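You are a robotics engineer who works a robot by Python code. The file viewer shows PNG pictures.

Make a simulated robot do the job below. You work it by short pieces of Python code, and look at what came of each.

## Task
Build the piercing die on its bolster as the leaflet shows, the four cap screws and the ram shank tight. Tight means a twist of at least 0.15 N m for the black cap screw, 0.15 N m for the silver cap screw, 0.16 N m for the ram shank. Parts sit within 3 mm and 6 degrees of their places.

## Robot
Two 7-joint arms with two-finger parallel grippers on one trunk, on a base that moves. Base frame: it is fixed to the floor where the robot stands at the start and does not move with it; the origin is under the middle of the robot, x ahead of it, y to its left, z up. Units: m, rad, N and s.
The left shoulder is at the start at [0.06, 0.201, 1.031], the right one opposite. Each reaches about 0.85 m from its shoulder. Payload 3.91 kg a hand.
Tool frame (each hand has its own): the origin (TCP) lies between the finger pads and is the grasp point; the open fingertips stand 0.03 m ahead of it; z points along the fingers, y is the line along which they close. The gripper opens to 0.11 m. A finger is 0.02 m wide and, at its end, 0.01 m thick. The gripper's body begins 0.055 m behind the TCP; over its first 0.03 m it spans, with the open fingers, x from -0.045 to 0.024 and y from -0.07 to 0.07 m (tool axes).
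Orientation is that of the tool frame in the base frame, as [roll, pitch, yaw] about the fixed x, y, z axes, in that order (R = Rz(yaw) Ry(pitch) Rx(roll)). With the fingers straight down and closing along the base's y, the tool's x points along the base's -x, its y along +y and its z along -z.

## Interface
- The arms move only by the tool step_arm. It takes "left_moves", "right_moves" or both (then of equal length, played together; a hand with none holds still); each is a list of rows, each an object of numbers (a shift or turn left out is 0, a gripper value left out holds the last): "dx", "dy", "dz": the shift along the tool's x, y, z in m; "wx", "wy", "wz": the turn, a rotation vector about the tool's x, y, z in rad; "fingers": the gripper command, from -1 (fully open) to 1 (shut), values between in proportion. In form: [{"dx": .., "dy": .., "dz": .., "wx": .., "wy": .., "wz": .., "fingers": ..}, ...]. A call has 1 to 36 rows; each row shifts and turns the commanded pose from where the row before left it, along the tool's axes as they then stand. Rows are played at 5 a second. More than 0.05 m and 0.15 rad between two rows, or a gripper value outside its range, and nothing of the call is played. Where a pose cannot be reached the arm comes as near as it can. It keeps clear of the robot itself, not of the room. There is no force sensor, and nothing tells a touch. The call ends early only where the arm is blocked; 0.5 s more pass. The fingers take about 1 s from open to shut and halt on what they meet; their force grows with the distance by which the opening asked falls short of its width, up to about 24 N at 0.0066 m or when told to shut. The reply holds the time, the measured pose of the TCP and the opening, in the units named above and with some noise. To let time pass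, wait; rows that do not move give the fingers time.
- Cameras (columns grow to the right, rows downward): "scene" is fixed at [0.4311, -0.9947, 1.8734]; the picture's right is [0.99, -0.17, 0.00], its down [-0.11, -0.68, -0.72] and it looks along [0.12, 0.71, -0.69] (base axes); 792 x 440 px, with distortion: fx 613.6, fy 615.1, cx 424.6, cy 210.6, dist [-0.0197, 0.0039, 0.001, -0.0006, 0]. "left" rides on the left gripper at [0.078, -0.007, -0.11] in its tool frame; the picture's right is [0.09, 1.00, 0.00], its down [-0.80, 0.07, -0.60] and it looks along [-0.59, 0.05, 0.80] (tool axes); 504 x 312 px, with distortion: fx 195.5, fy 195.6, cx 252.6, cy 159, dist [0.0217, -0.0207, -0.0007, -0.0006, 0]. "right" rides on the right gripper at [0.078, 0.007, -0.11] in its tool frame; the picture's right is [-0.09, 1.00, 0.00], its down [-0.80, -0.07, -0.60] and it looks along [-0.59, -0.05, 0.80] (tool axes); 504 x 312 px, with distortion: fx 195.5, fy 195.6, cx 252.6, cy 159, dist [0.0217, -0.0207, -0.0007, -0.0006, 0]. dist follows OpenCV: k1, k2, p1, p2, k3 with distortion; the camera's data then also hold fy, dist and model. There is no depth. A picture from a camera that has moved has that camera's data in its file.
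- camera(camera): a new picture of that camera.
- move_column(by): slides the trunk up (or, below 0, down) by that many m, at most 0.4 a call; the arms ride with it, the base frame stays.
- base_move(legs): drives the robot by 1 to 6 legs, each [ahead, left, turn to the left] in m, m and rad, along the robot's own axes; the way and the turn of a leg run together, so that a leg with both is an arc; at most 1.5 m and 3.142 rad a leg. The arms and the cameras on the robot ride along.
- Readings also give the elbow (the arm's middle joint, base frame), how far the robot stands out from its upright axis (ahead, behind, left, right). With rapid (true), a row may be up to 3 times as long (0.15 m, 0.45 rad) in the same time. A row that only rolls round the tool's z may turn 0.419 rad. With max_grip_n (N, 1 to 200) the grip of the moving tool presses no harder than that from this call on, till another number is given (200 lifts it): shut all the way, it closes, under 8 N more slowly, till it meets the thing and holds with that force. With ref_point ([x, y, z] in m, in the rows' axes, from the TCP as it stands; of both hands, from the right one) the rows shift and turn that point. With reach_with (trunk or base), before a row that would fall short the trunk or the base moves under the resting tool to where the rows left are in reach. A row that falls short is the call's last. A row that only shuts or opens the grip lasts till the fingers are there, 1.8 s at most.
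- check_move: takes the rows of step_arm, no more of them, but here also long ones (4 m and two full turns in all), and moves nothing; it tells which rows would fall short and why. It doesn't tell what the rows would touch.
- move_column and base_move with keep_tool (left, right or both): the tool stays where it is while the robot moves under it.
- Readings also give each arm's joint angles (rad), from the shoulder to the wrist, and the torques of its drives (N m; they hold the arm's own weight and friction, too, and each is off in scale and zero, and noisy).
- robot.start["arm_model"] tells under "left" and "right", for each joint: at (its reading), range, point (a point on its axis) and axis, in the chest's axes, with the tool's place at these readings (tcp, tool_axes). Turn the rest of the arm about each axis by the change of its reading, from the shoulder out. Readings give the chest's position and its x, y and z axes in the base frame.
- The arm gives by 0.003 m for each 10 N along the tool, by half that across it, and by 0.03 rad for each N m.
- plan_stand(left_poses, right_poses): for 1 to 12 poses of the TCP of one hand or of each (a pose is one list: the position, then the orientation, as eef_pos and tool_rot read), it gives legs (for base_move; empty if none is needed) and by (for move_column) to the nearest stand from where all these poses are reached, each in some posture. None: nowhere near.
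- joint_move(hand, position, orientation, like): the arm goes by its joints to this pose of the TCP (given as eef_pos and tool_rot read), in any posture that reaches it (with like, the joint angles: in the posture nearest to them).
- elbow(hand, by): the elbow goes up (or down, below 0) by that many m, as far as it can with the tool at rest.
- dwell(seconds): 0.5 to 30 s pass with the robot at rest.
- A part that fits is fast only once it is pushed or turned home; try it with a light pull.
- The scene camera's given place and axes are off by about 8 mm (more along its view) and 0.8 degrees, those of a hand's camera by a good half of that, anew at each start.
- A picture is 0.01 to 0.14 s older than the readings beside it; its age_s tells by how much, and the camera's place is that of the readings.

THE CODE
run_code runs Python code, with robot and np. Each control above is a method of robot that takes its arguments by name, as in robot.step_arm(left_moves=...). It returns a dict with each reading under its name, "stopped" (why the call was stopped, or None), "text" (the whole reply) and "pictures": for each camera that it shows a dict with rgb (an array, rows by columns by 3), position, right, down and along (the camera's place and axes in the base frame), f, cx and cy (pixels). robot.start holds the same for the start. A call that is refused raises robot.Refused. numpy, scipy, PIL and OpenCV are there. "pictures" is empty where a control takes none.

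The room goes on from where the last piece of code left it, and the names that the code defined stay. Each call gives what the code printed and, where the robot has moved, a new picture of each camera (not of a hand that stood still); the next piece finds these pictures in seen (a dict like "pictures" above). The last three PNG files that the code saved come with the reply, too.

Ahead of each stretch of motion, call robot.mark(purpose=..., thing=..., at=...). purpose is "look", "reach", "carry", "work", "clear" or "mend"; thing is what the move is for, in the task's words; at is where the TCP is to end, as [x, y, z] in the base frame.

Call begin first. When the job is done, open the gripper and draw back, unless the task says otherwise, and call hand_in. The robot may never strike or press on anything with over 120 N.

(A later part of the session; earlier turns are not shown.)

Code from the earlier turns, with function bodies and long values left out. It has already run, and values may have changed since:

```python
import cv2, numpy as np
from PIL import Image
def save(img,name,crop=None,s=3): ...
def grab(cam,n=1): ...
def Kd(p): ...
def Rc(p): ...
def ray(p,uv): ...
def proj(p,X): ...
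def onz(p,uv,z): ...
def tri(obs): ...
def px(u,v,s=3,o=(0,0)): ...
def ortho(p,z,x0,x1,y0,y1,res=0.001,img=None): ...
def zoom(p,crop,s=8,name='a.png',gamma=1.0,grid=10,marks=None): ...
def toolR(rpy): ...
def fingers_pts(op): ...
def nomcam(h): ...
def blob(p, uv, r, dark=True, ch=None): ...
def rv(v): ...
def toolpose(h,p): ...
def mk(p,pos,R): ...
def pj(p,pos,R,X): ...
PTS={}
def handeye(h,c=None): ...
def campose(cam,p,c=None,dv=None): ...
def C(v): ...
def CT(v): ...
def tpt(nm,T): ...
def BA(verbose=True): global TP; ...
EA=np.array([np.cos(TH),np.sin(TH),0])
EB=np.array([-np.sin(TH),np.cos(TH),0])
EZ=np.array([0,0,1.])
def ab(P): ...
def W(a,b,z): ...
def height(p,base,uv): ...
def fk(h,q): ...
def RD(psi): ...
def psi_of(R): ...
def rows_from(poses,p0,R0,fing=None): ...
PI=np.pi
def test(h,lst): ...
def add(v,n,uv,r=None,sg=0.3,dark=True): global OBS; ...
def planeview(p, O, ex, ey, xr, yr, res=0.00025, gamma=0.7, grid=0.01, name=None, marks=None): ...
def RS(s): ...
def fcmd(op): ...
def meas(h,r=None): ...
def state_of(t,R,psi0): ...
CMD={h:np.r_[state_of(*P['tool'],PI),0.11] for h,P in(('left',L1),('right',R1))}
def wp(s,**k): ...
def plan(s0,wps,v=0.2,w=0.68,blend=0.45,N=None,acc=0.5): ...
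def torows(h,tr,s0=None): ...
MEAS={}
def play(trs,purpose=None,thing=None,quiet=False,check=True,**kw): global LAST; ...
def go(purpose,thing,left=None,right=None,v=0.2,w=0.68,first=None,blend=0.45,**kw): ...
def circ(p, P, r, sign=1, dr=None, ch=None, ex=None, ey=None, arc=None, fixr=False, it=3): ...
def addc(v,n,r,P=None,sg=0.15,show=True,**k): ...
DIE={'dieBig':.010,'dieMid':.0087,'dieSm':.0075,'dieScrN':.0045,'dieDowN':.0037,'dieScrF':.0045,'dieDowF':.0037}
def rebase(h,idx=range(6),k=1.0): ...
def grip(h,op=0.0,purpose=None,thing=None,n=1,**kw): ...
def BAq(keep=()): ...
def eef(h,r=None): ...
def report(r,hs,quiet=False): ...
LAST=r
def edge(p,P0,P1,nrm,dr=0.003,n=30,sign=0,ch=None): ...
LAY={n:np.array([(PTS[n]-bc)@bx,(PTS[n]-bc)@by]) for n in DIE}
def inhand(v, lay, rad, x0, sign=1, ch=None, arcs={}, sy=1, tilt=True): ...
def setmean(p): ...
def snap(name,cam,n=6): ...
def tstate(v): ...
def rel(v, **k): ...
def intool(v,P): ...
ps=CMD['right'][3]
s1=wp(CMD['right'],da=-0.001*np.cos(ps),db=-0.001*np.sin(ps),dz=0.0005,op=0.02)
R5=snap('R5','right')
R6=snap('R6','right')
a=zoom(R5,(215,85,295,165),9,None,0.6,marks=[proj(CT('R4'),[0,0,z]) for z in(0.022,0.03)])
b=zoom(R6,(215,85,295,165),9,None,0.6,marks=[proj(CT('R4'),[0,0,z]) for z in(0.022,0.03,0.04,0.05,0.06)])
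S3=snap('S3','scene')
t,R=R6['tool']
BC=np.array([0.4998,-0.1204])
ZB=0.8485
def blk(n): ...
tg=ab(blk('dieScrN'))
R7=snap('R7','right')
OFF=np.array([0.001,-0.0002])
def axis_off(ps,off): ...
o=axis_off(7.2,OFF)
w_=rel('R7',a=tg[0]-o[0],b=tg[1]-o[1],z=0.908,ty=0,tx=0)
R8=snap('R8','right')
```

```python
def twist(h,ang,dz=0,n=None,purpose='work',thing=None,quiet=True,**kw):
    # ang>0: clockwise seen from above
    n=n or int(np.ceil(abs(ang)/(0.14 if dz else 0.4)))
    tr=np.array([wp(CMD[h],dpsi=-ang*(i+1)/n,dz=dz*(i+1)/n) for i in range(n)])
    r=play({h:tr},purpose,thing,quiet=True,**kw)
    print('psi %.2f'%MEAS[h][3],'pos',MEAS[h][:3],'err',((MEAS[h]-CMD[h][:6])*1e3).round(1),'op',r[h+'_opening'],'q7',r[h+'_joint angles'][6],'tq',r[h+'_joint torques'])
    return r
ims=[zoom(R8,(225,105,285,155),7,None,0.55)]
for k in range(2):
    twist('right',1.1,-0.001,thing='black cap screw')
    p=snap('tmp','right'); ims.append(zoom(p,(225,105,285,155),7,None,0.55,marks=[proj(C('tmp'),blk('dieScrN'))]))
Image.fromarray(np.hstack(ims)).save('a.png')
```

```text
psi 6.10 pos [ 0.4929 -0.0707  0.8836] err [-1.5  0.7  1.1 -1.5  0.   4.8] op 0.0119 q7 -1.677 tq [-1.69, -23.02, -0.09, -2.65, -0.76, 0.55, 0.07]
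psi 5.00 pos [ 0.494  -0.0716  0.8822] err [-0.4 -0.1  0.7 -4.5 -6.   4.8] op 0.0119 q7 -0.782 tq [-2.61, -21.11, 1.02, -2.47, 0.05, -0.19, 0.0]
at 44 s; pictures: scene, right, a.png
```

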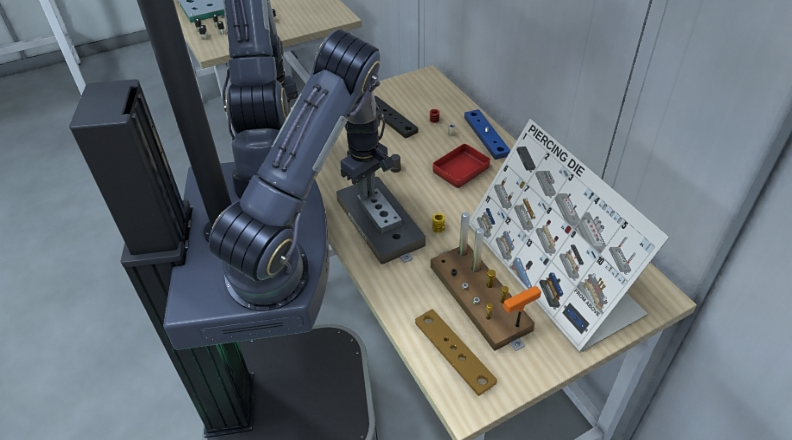

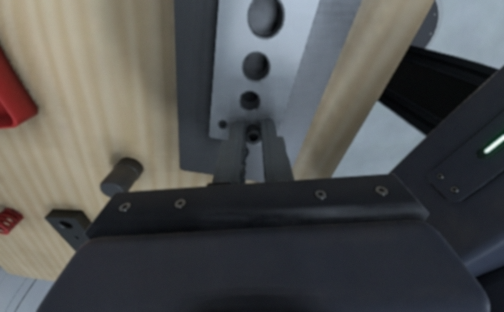

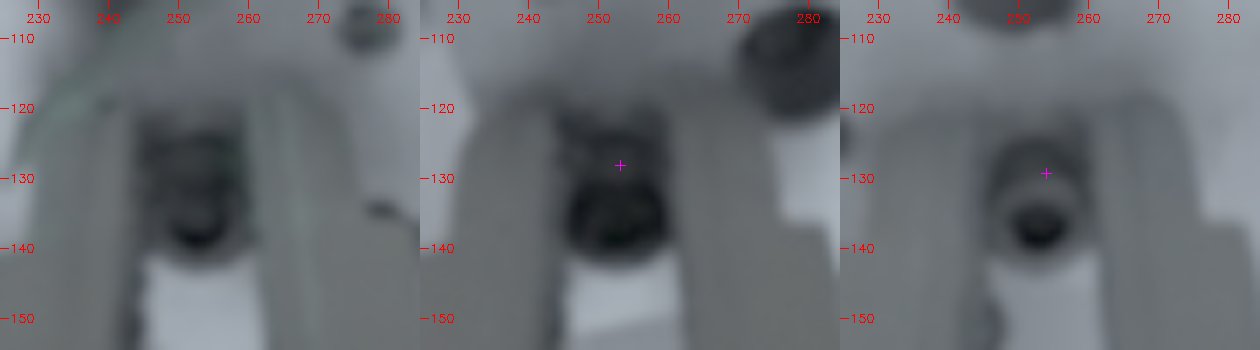

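```python
ims=[]
for k in range(3):
    r=twist('right',1.25,-0.0007,thing='black cap screw')
    p=snap('tmp','right'); ims.append(zoom(p,(225,105,285,155),7,None,0.55,marks=[proj(C('tmp'),blk('dieScrN'))]))
    if abs(r['right_joint torques'][6])>0.3: break
Image.fromarray(np.hstack(ims)).save('a.png')
print(LAST['text'].split('right joints allow')[1][:60])
```

```text
psi 3.75 pos [ 0.4938 -0.0713  0.882 ] err [-0.6  0.2  1.2  2.5  4.  -1.4] op 0.0119 q7 0.143 tq [-2.3, -21.88, -0.82, -3.83, -0.12, -0.64, 0.07]
psi 2.50 pos [ 0.4933 -0.0707  0.8818] err [-1.1  0.8  1.7  1.3  3.  -1.4] op 0.0119 q7 1.023 tq [-1.64, -17.94, -2.27, -2.83, -0.06, -0.41, 0.03]
psi 1.25 pos [ 0.4935 -0.0705  0.8815] err [-0.9  0.9  2.1  4.3  1.  -1.4] op 0.0119 q7 1.993 tq [-1.36, -16.96, -3.12, -2.44, 0.04, -0.43, 0.06]
 a turn about the tool's z of: [1.047, -6.283]
trunk travel
at 50 s; pictures: scene, right, a.png
```

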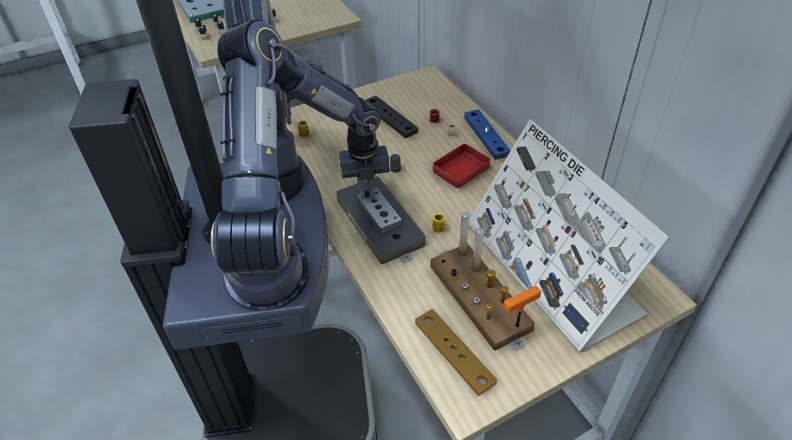

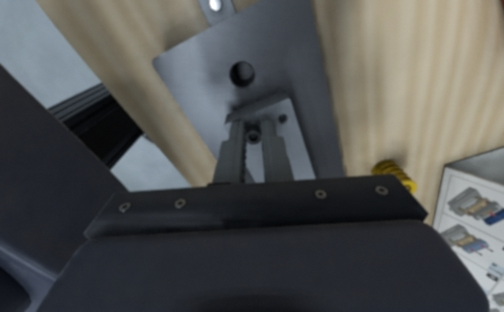

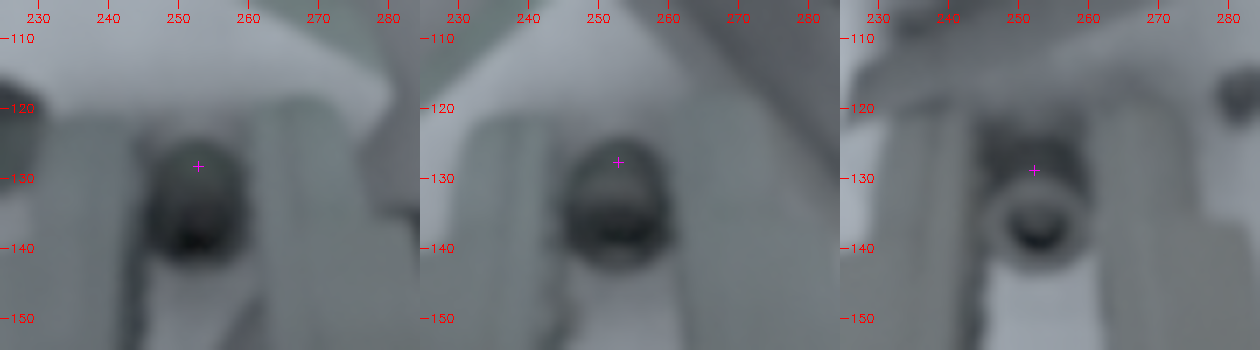

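```python
r=twist('right',0.8,0,thing='black cap screw')
def rewind(h,ang,op,thing,dz=0,da=0,db=0):
    s=wp(CMD[h],op=op,dz=dz,da=da,db=db); n=int(np.ceil(ang/0.4))
    tr=[s,s]+[wp(s,dpsi=ang*(i+1)/n) for i in range(n)]
    return play({h:np.array(tr)},'work',thing)
r=rewind('right',6.4,0.022,'black cap screw',dz=0.0015,da=-0.0005)
print(LAST['text'].split('right joints allow')[1][:60])
R9=snap('R9','right'); zoom(R9,(200,70,330,170),9,'a.png',0.7,marks=[proj(C('R9'),blk(n)) for n in DIE]+[proj(C('R9'),blk('dieScrN')+EZ*z) for z in(0.008,0.012)])
```

```text
psi 0.45 pos [ 0.4937 -0.0707  0.8813] err [-0.6  0.7  1.9  2.3  2.   0.8] op 0.0119 q7 2.663 tq [-1.17, -18.36, -4.29, -2.27, -0.02, -0.34, 0.1]
right at [ 0.4933 -0.0709  0.881   6.8545] err [-0.6  0.6  0.1  4.5 -2.   1.8] cam-eef [ 0.4  0.1 -0.3  1.9  2.2 -0.7] op 0.0219 
    q [-0.6, 1.2, 0.5, 1.72, -0.97, 0.87, -2.33] tq [-2.91, -20.81, 3.2, -1.74, 0.02, -0.15, 0.05]
 a turn about the tool's z of: [6.283, -0.873]
trunk travel
at 55 s; pictures: scene, right, a.png
```

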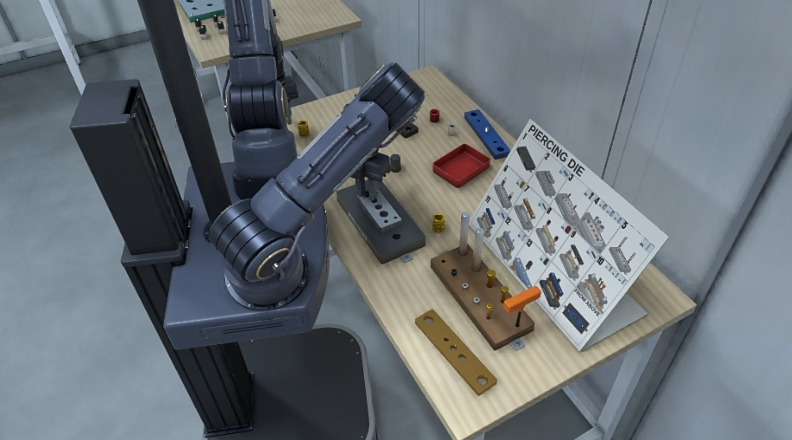

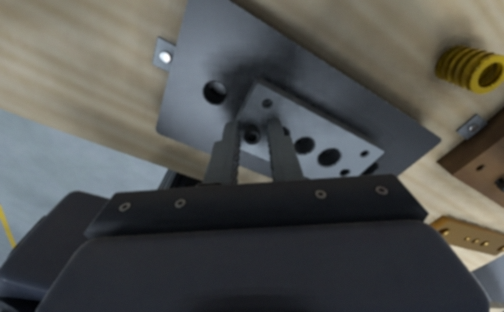

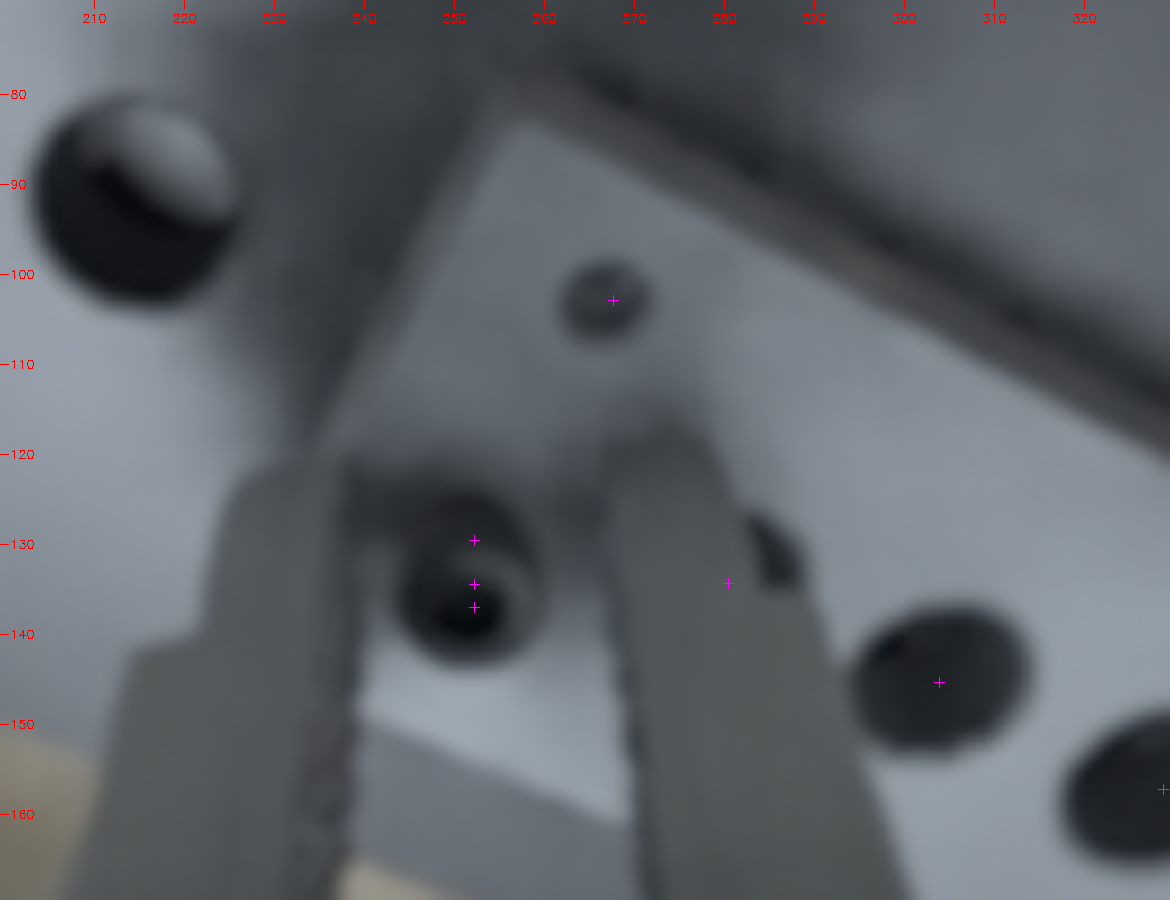

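```python
r=grip('right',0,'work','black cap screw')
for k in range(5):
    r=twist('right',1.2,0,thing='black cap screw')
    if abs(r['right_joint torques'][6])>0.2: break
p=snap('tmp','right'); zoom(p,(200,70,330,170),9,'a.png',0.7,marks=[proj(C('tmp'),blk(n)) for n in DIE]+[proj(C('tmp'),blk('dieScrN')+EZ*z) for z in(0.008,0.012)])
```

```text
right at [ 0.4924 -0.0701  0.8807  6.8505] err [-1.5  1.3 -0.2  0.5  3.  -1.4] cam-eef [ 0.7  0.1 -0.1  1.   1.1  3.2] op 0.012 
    q [-0.6, 1.2, 0.49, 1.73, -0.98, 0.86, -2.32] tq [-2.87, -20.05, 2.15, -2.08, -0.14, -0.09, 0.09]
psi 5.65 pos [ 0.4928 -0.0705  0.8807] err [-1.1  1.  -0.2 -0.5 -1.   4.8] op 0.012 q7 -1.286 tq [-2.6, -20.38, 1.02, -1.05, 0.04, 0.41, 0.1]
psi 4.45 pos [ 0.4941 -0.0707  0.8797] err [ 0.2  0.7 -1.2 -1.5 -3.   2.8] op 0.012 q7 -0.367 tq [-2.31, -20.92, 0.4, -2.84, -0.09, 0.32, 0.12]
psi 3.25 pos [ 0.492  -0.0712  0.8796] err [-1.9  0.3 -1.3 -4.5  1.  -1.4] op 0.012 q7 0.503 tq [-0.79, -20.84, -2.95, -3.66, -0.47, -0.34, 0.11]
psi 2.05 pos [ 0.4934 -0.0697  0.8802] err [-0.5  1.8 -0.7 -2.7  3.   1.8] op 0.012 q7 1.381 tq [-0.85, -20.87, -4.21, -3.36, -0.47, -0.51, 0.12]
psi 0.85 pos [ 0.4927 -0.0694  0.8793] err [-1.1  2.1 -1.6 -0.7  2.   2.8] op 0.012 q7 2.323 tq [-1.21, -20.57, -4.5, -1.28, -0.59, 0.0, 0.07]
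at 61 s; pictures: scene, right, a.png
```

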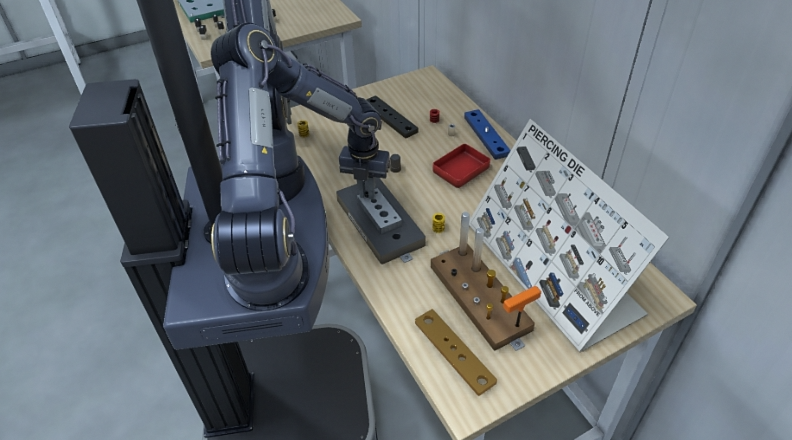

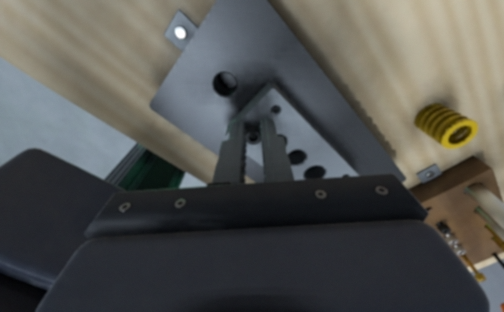

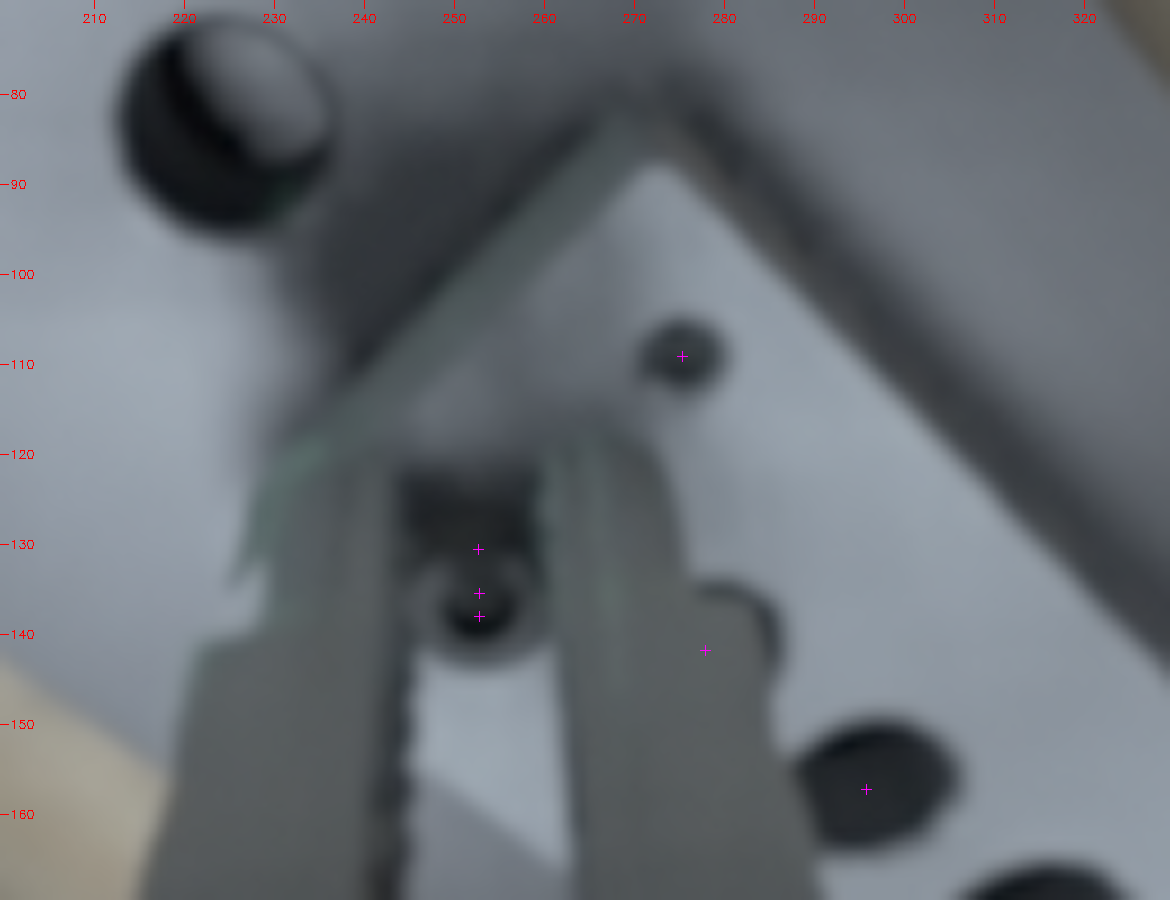

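```python
r=rewind('right',6.1,0.022,'black cap screw',dz=-0.0003,da=0.0003,db=0.0005)
R10=snap('R10','right'); zoom(R10,(200,70,330,170),9,'a.png',0.7,marks=[proj(C('R10'),blk(n)) for n in DIE]+[proj(C('R10'),blk('dieScrN')+EZ*z) for z in(0.008,0.012)])
r=grip('right',0,'work','black cap screw')
for k in range(5):
    r=twist('right',1.2,0,thing='black cap screw')
    if abs(r['right_joint torques'][6])>0.2: break
p=snap('tmp','right'); zoom(p,(200,70,330,170),9,'b.png',0.7,marks=[proj(C('tmp'),blk(n)) for n in DIE]+[proj(C('tmp'),blk('dieScrN')+EZ*z) for z in(0.008,0.012)])
```

```text
right at [ 0.4925 -0.0691  0.8793  6.9575] err [-1.7  1.9 -1.3  7.5  5.  -1.4] cam-eef [ 0.8 -0.9  0.8 -4.7  0.8 -0.6] op 0.0221 
    q [-0.6, 1.2, 0.51, 1.73, -0.99, 0.88, -2.41] tq [-2.5, -20.41, 2.25, -1.03, -0.02, 0.08, -0.02]
right at [ 0.4925 -0.071   0.8791  6.9485] err [-1.7 -0.  -1.5 -1.5  1.   0.8] cam-eef [ 1.2  0.3  1.9  0.2  3.7 -0.5] op 0.0118 
    q [-0.59, 1.2, 0.51, 1.73, -0.99, 0.87, -2.41] tq [-2.89, -20.16, 2.51, -1.61, -0.07, -0.13, 0.1]
psi 5.75 pos [ 0.4928 -0.0707  0.879 ] err [-1.4  0.3 -1.6  2.5 -3.   0.8] op 0.0117 q7 -1.375 tq [-2.35, -19.55, 0.35, -1.85, -0.12, 0.03, 0.17]
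psi 4.54 pos [ 0.4928 -0.0709  0.8791] err [-1.4  0.  -1.5 -9.5 -4.  -1.4] op 0.0117 q7 -0.419 tq [-1.72, -18.7, -0.37, -2.81, -0.23, 0.02, 0.16]
psi 3.34 pos [ 0.493  -0.0707  0.879 ] err [ -1.2   0.3  -1.6 -11.5  -2.   -0.4] op 0.0117 q7 0.435 tq [-1.76, -18.53, -0.86, -2.49, 0.04, -0.04, 0.08]
psi 2.14 pos [ 0.4928 -0.0706  0.8791] err [-1.4  0.4 -1.5 -7.7  0.   0.8] op 0.0121 q7 1.307 tq [-1.38, -21.98, -2.55, -4.09, 0.07, -0.67, 0.14]
psi 0.94 pos [ 0.4929 -0.0712  0.8798] err [-1.2 -0.2 -0.8 -6.7  3.   0.8] op 0.0121 q7 2.253 tq [-1.31, -21.93, -4.28, -4.19, 0.33, -0.62, 0.13]
at 72 s; pictures: scene, right, a.png, b.png
```

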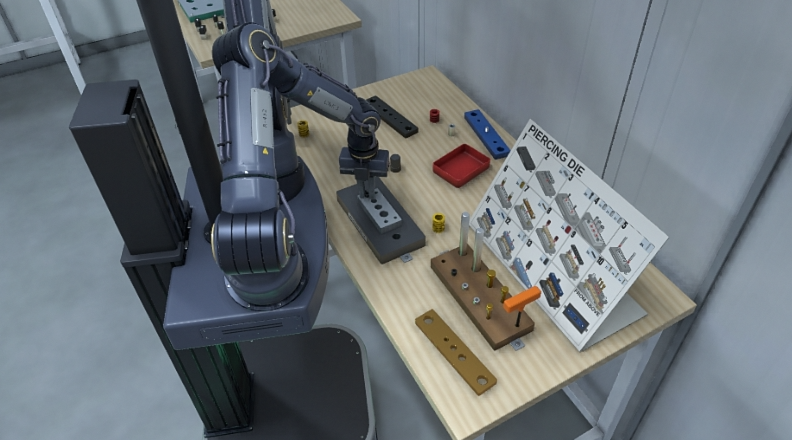

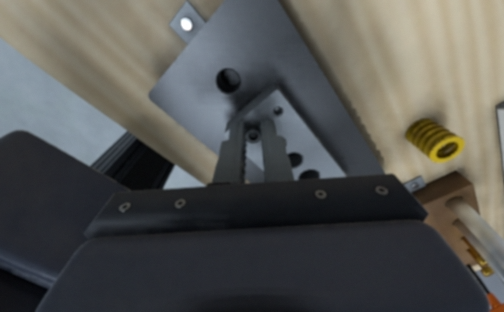

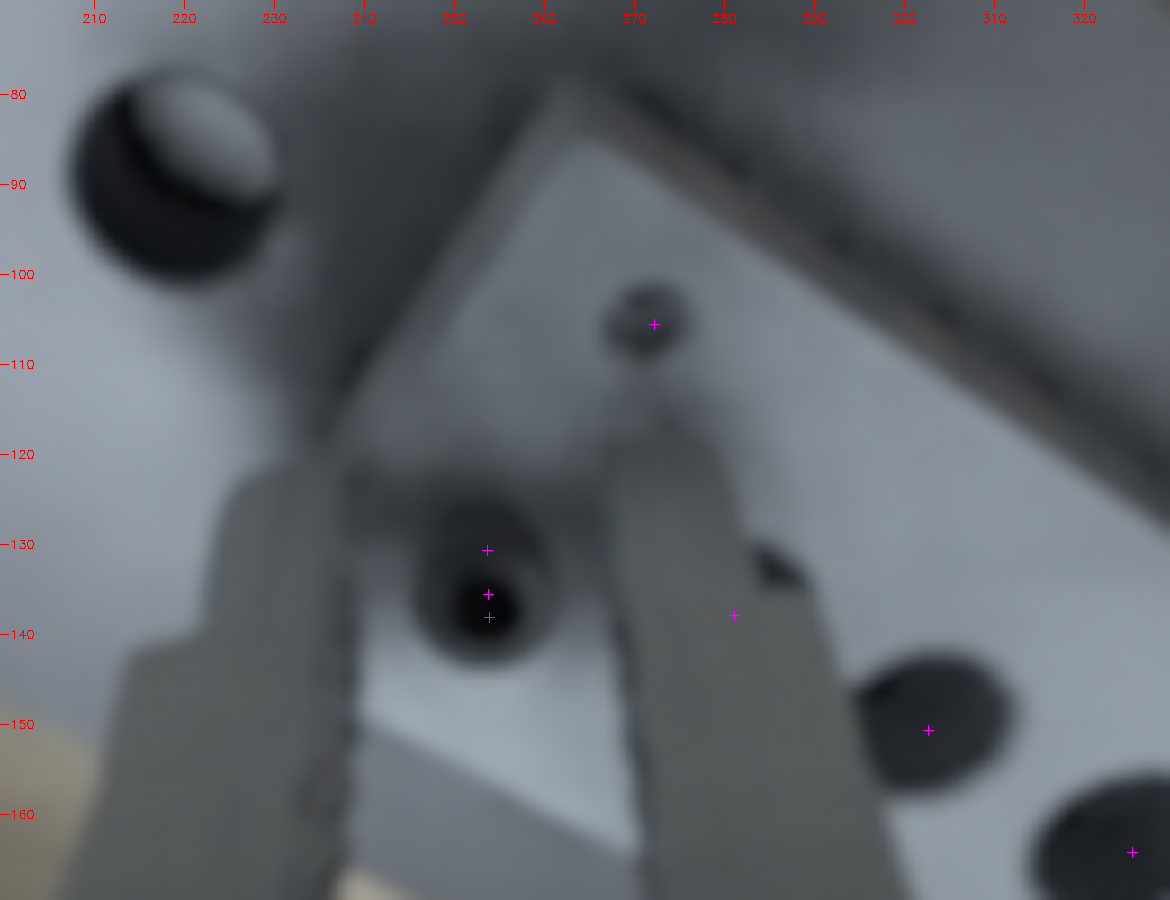

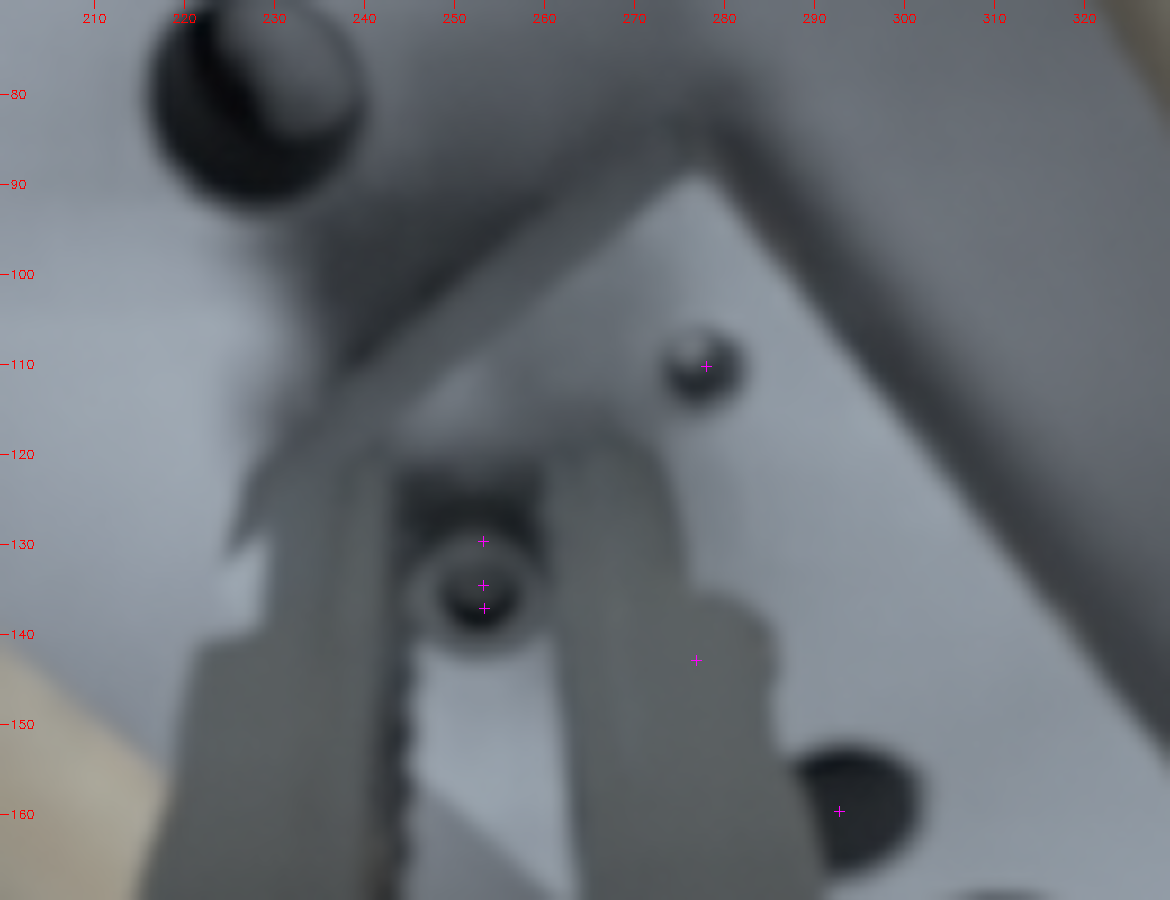

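```python
r=grip('right',0.024,'clear','black cap screw',n=2,quiet=True)
b2=ab(PTS['bs2']); print(b2)
r=go('reach','second black cap screw',right=[dict(z=0.94,dpsi=0.9,ty=0),dict(a=0.535,b=-0.28,z=0.95,psi=5.0),dict(a=b2[0]+0.001,b=b2[1]-0.0005,z=0.93,psi=6.5,ty=-0.003),dict(z=0.876)],w=0.72)
R11=snap('R11','right'); zoom(R11,(190,70,320,170),9,'a.png',0.6,marks=[proj(C('R11'),PTS['bs2'])])
S4=snap('S4','scene'); zoom(S4,(340,170,420,250),10,'b.png',0.8,marks=[proj(C('S4'),blk('dieScrN')+EZ*z) for z in(0,0.008)])
```

```text
[ 0.5578 -0.3699  0.8353]
right at [ 0.5584 -0.3705  0.8741  6.5035] err [-0.5 -0.1 -1.9  3.5  0.   3.8] cam-eef [-0.4 -0.2  1.  -0.1  6.3  1.4] op 0.0239 
    q [0.0, 0.89, 0.28, 1.83, -0.9, 0.74, -2.75] tq [-3.74, -21.15, 1.97, -1.99, -0.2, -0.16, 0.12]
at 82 s; pictures: scene, right, a.png, b.png
```

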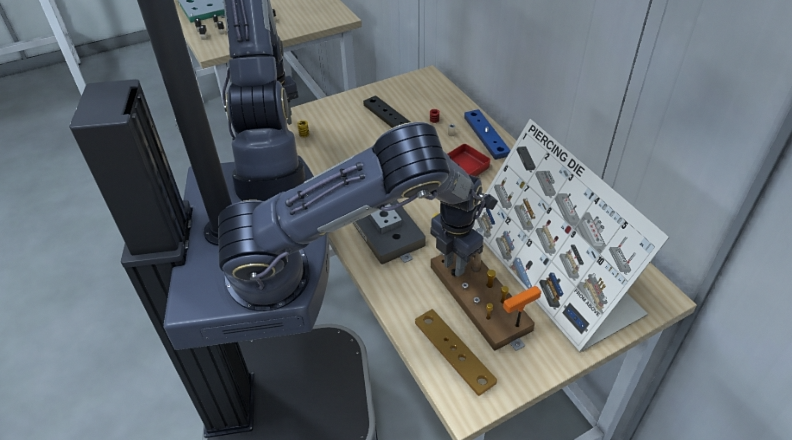

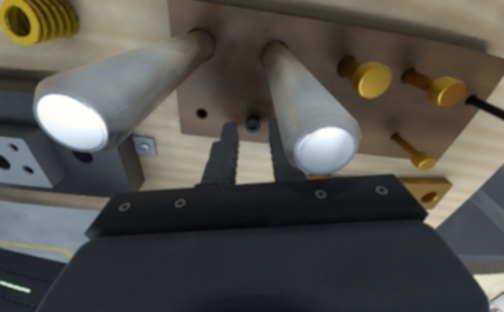

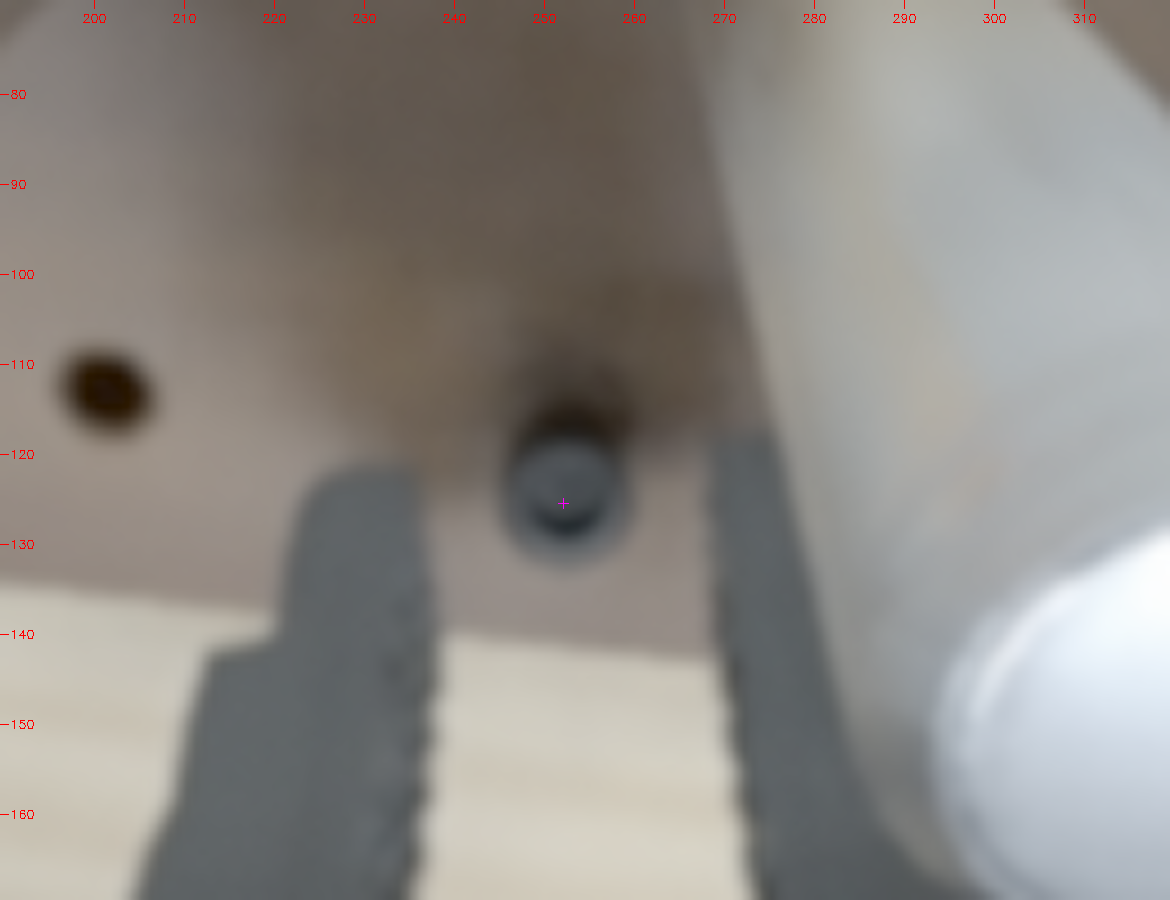

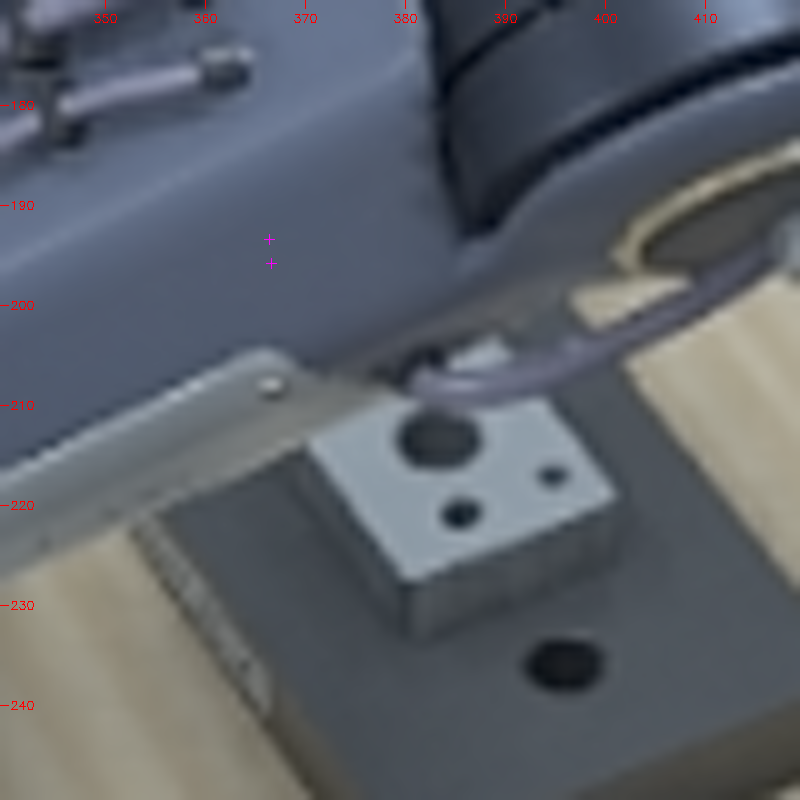

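```python
w_=rel('R11',a=0.5578,b=-0.3701,z=0.858,ty=0,tx=0,op=0.021)
r=go('reach','second black cap screw',right=[w_],v=0.05,quiet=True)
r=grip('right',0)
R12=snap('R12','right')
tg=ab(blk('dieScrF'))
r=go('carry','second black cap screw',right=[dict(dz=0.075),dict(a=tg[0]+0.0015,b=tg[1]-0.0005,z=0.935,psi=7.0,ty=-0.004,tx=0),dict(z=0.916)],blend=0.4,v=0.16)
R13=snap('R13','right'); zoom(R13,(170,50,370,190),6,'a.png',0.7,marks=[proj(C('R13'),blk(n)) for n in DIE]+[proj(CT('R13'),[0,0,z]) for z in(0.0228,0.057)])
```

```text
right at [ 0.5573 -0.3688  0.8576  6.5015] err [-1.2  1.  -1.8  1.5  3.2  4. ] cam-eef [-0.4  0.5  0.4  0.4  3.2 -2.3] op 0.0122 
    q [-0.01, 0.93, 0.25, 1.83, -0.94, 0.7, -2.72] tq [-3.79, -21.49, 2.25, -1.72, -0.12, -0.09, 0.1]
right at [ 0.4916 -0.1688  0.9162  7.0035] err [-2.7  1.9  0.2  3.5  4.  -2.6] cam-eef [ 0.4 -0.   1.1 -0.8  3.9  3.6] op 0.0122 
    q [-0.42, 0.96, 0.47, 1.94, -0.94, 0.82, -2.64] tq [-3.08, -19.39, 2.34, -2.35, -0.2, -0.14, 0.04]
at 87 s; pictures: scene, right, a.png
```

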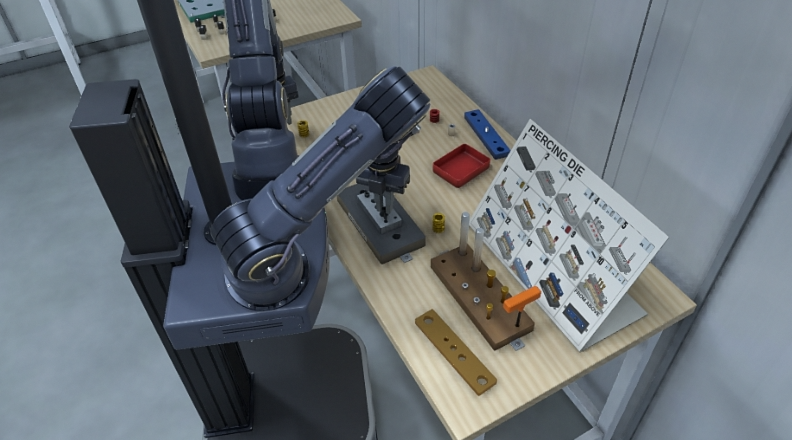

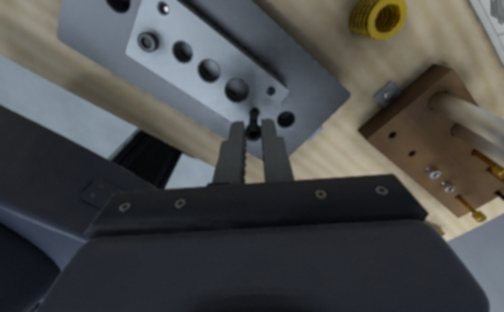

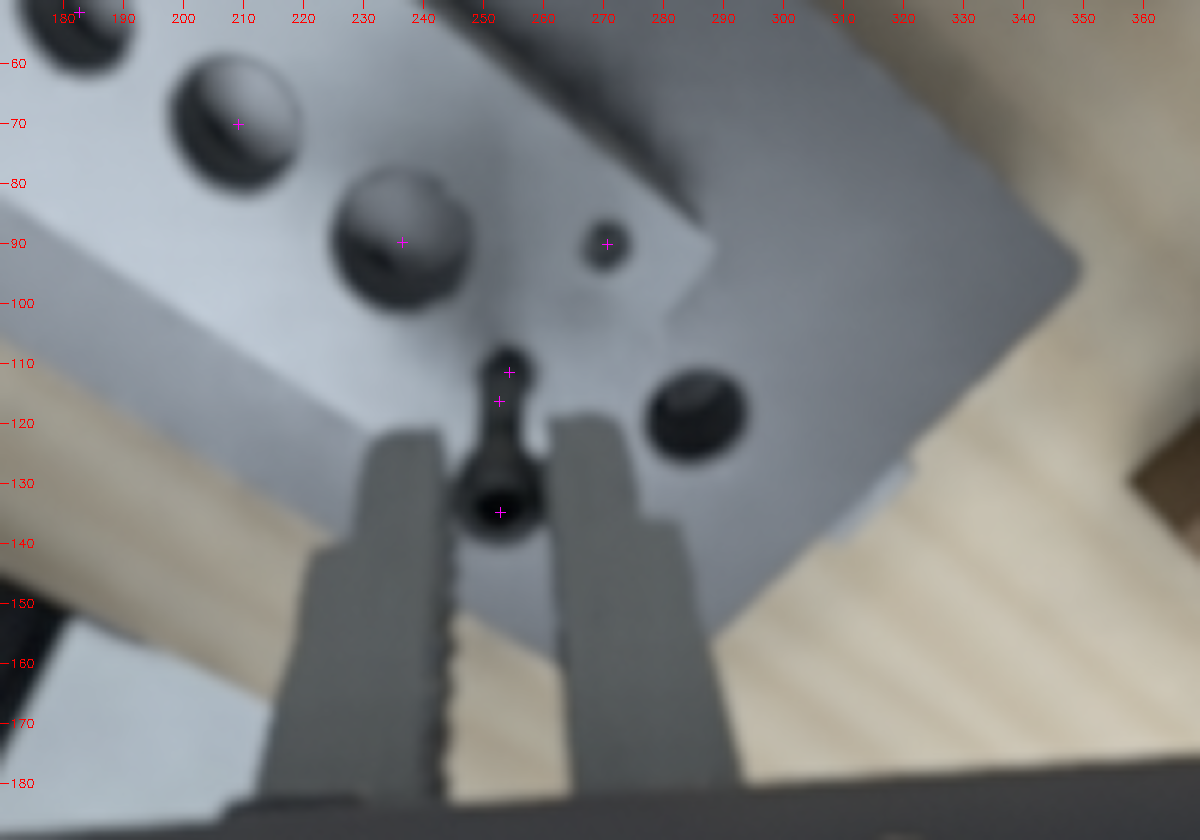

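```python
o=axis_off(7.0,[0.0008,0])
w_=rel('R13',a=tg[0]-o[0],b=tg[1]-o[1],z=0.908,ty=0,tx=0); print(w_)
r=go('carry','second black cap screw',right=[w_,dict(z=0.8808)],v=0.03)
R14=snap('R14','right'); a=zoom(R14,(225,105,285,155),9,None,0.55,marks=[proj(C('R14'),blk('dieScrF')+EZ*z) for z in(0,0.008,0.012)])
CMD['right'][:2]+=0
for k in range(2): r=twist('right',3.15,0,thing='second black cap screw')
p=snap('tmp','right'); b=zoom(p,(225,105,285,155),9,None,0.55,marks=[proj(C('tmp'),blk('dieScrF')+EZ*z) for z in(0,0.008,0.012)])
Image.fromarray(np.hstack([a,b])).save('a.png')
```

```text
{'a': np.float64(0.4947728558941591), 'b': np.float64(-0.17266986040822146), 'z': np.float64(0.907248454375658), 'ty': np.float64(-0.005956819335316439), 'tx': np.float64(0.0007683160697910268)}
right at [ 0.4934 -0.1709  0.8855  7.0035] err [-1.4  1.8  4.7  3.5  8.  -1.4] cam-eef [-0.4  0.1  0.4 -0.9  1.9  0.6] op 0.0123 
    q [-0.42, 1.02, 0.41, 1.94, -1.0, 0.75, -2.59] tq [-2.22, -13.18, -0.31, -1.22, -0.44, -0.02, 0.04]
psi 3.85 pos [ 0.4934 -0.1714  0.8823] err [-1.3  1.2  1.5 -0.5 -8.  -4.4] op 0.0117 q7 -0.209 tq [-1.2, -15.34, -3.31, -1.71, -0.57, 0.1, 0.09]
psi 0.70 pos [ 0.4937 -0.1714  0.8822] err [-1.   1.2  1.4  2.3  1.   4.8] op 0.0117 q7 2.079 tq [-0.8, -16.9, -5.57, -0.86, -0.64, -0.9, -0.01]
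at 93 s; pictures: scene, right, a.png
```

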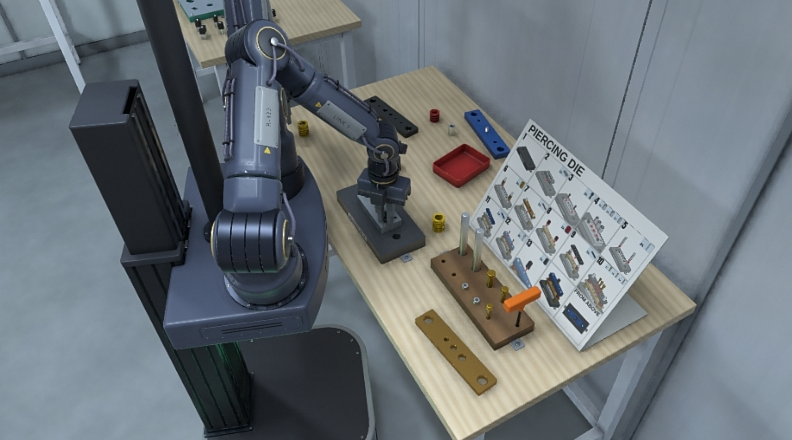

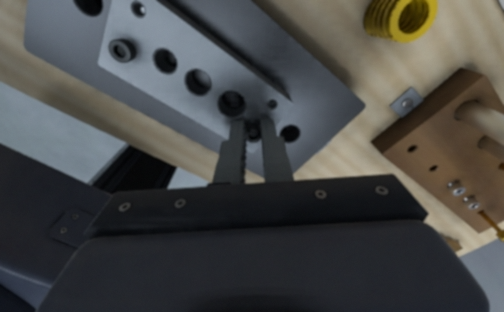

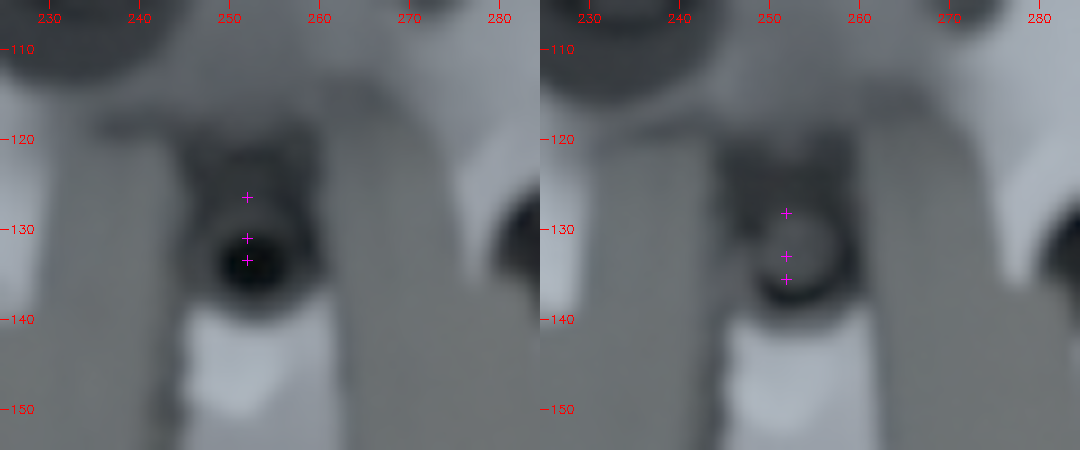

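```python
r=rewind('right',6.35,0.022,'second black cap screw',dz=0.0005,da=-0.0005,db=0.0005)
R15=snap('R15','right'); a=zoom(R15,(225,105,285,155),9,None,0.55,marks=[proj(C('R15'),blk('dieScrF')+EZ*z) for z in(0,0.008,0.012)])
r=grip('right',0,'work','second black cap screw')
for k in range(2): r=twist('right',3.15,0,thing='second black cap screw')
R16=p=snap('R16','right'); b=zoom(p,(225,105,285,155),9,None,0.55,marks=[proj(C('R16'),blk('dieScrF')+EZ*z) for z in(0,0.008,0.012)])
Image.fromarray(np.hstack([a,b])).save('a.png')
ims=[planeview(C('R16'),blk(n)+EZ*0.0085,-EB,-EA,(-0.02,0.02),(-0.02,0.02),0.0001,gamma=.6,marks=[(0,0,0.0065)]) for n in('dieScrN','dieScrF')]
Image.fromarray(np.hstack(ims)).save('b.png')
S5=snap('S5','scene'); zoom(S5,(485,275,555,345),12,'c.png',0.8)
```

```text
right at [ 0.4925 -0.1718  0.8814  7.0595] err [-1.7  0.3  0.1  9.5  6.  -0.2] cam-eef [ 1.4 -0.3  1.3  0.3  2.7 -0.1] op 0.0218 
    q [-0.42, 1.03, 0.41, 1.94, -1.01, 0.75, -2.65] tq [-2.78, -18.73, 2.56, -1.88, 0.01, -0.01, 0.08]
right at [ 0.4932 -0.1719  0.8798  7.0495] err [-1.1  0.3 -1.5 -0.5  4.   3.8] cam-eef [ 0.1  1.6  1.   0.1  2.2 -2.1] op 0.0118 
    q [-0.42, 1.03, 0.4, 1.94, -1.01, 0.75, -2.64] tq [-2.39, -20.48, 1.72, -2.52, -0.4, 0.19, 0.04]
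psi 3.91 pos [ 0.4937 -0.1694  0.8793] err [-0.5  2.8 -2.   5.5 -8.  -0.2] op 0.0117 q7 -0.229 tq [-2.01, -17.64, -2.16, -2.0, -0.31, 0.32, 0.11]
psi 0.75 pos [ 0.4922 -0.1705  0.88  ] err [-2.1  1.6 -1.3 -3.7  3.  -0.2] op 0.0117 q7 2.046 tq [-1.59, -19.66, -4.99, -2.26, -0.29, -0.3, 0.01]
at 103 s; pictures: scene, a.png, b.png, c.png
```

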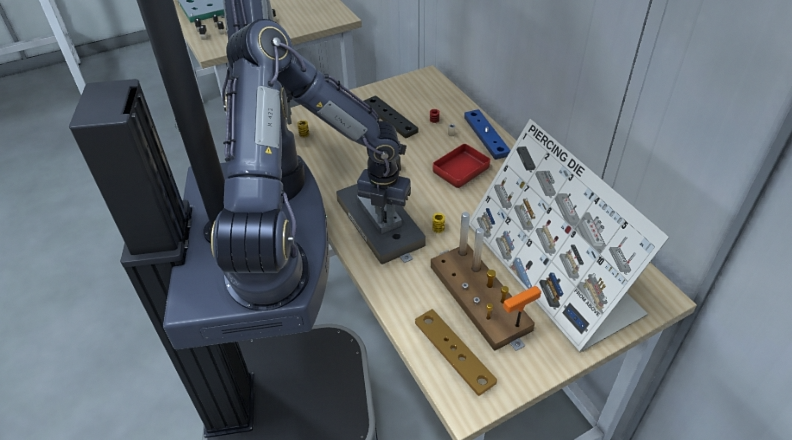

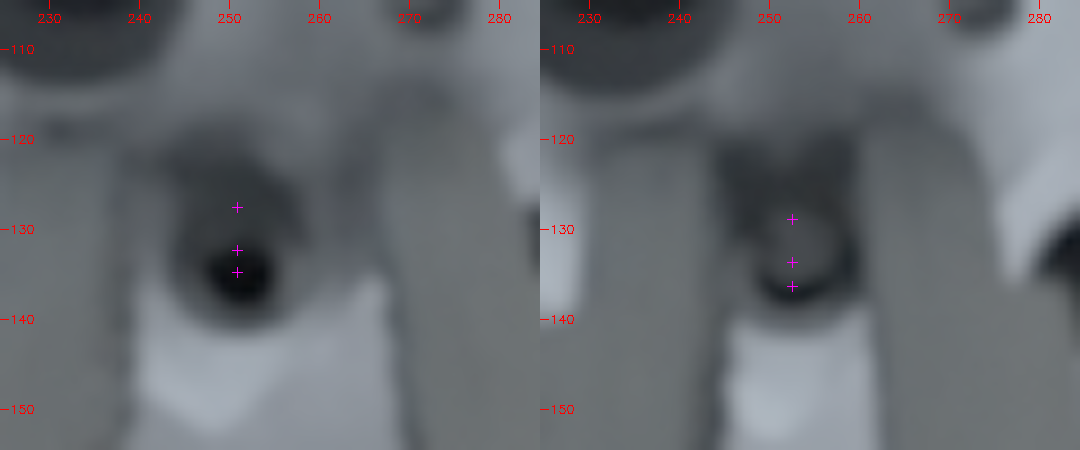

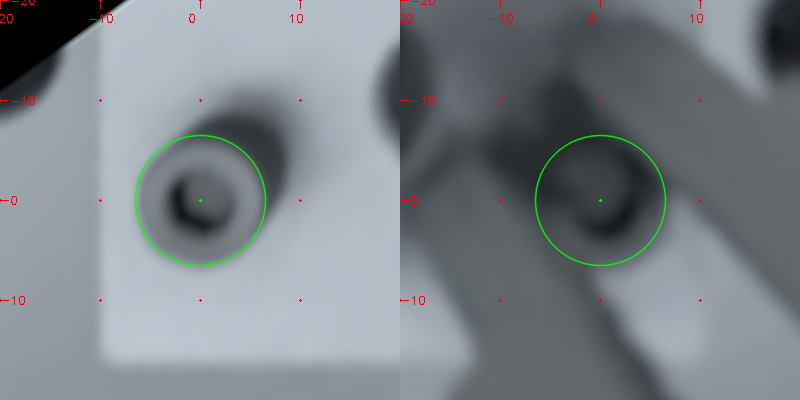

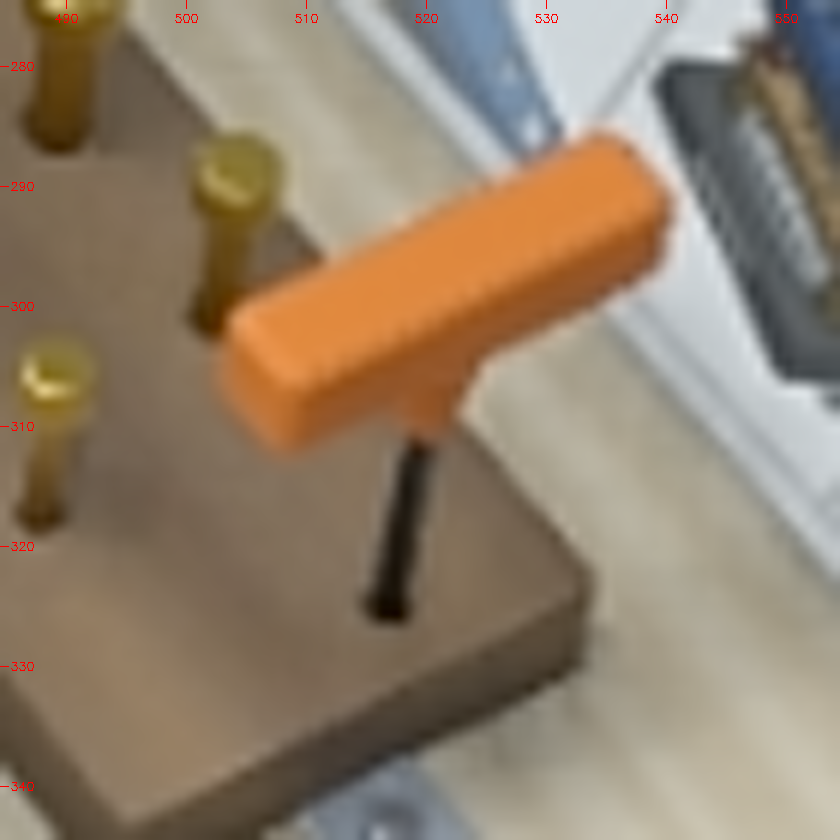

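```python
# handle corners (top face) from the scene picture
S=C('S5')
kb=onz(S,(516.8,325.0),0.8245); print('key hole',ab(kb))
for z in(0.918,0.922,0.926):
    cs=ab(onz(S,np.array([(503.3,300.6),(534.8,285.3),(540.3,291.3),(509.2,307.3)]),z)); print(z,cs.mean(0),cs[1]-cs[0],cs[2]-cs[3],cs[3]-cs[0])
r=grip('right',0.024,'clear','second black cap screw',n=2,quiet=True)
r=go('reach','T-handle key',right=[dict(z=0.99,dpsi=0.9,ty=-0.004,tx=0),dict(a=0.54,b=-0.42,z=1.01,psi=3.7,op=0.1),dict(a=0.599,b=-0.552,z=1.0,psi=1.5*PI),dict(z=0.975)],w=0.72)
R17=snap('R17','right'); zoom(R17,(150,20,380,190),6,'a.png',0.8)
```

```text
key hole [ 0.6003 -0.5496  0.8245]
0.918 [ 0.6012 -0.5477  0.918 ] [0.0766 0.0001 0.    ] [0.0762 0.0014 0.    ] [ 0.0006 -0.0188  0.    ]
0.922 [ 0.5989 -0.55    0.922 ] [ 0.0762  0.0001 -0.    ] [0.0759 0.0014 0.    ] [ 0.0006 -0.0187  0.    ]
0.926 [ 0.5966 -0.5522  0.926 ] [0.0759 0.0001 0.    ] [0.0756 0.0014 0.    ] [ 0.0006 -0.0186  0.    ]
right at [ 0.5984 -0.5519  0.9737  4.7125] err [-0.6  0.1 -1.3  0.1  0.   0.6] cam-eef [-0.9 -1.   1.4  0.   2.7  0.7] op 0.0999 
    q [-0.11, 0.73, -0.27, 1.44, -0.2, 0.97, -1.9] tq [-3.5, -20.53, 0.45, -4.8, -0.21, -0.02, 0.02]
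at 110 s; pictures: scene, right, a.png
```

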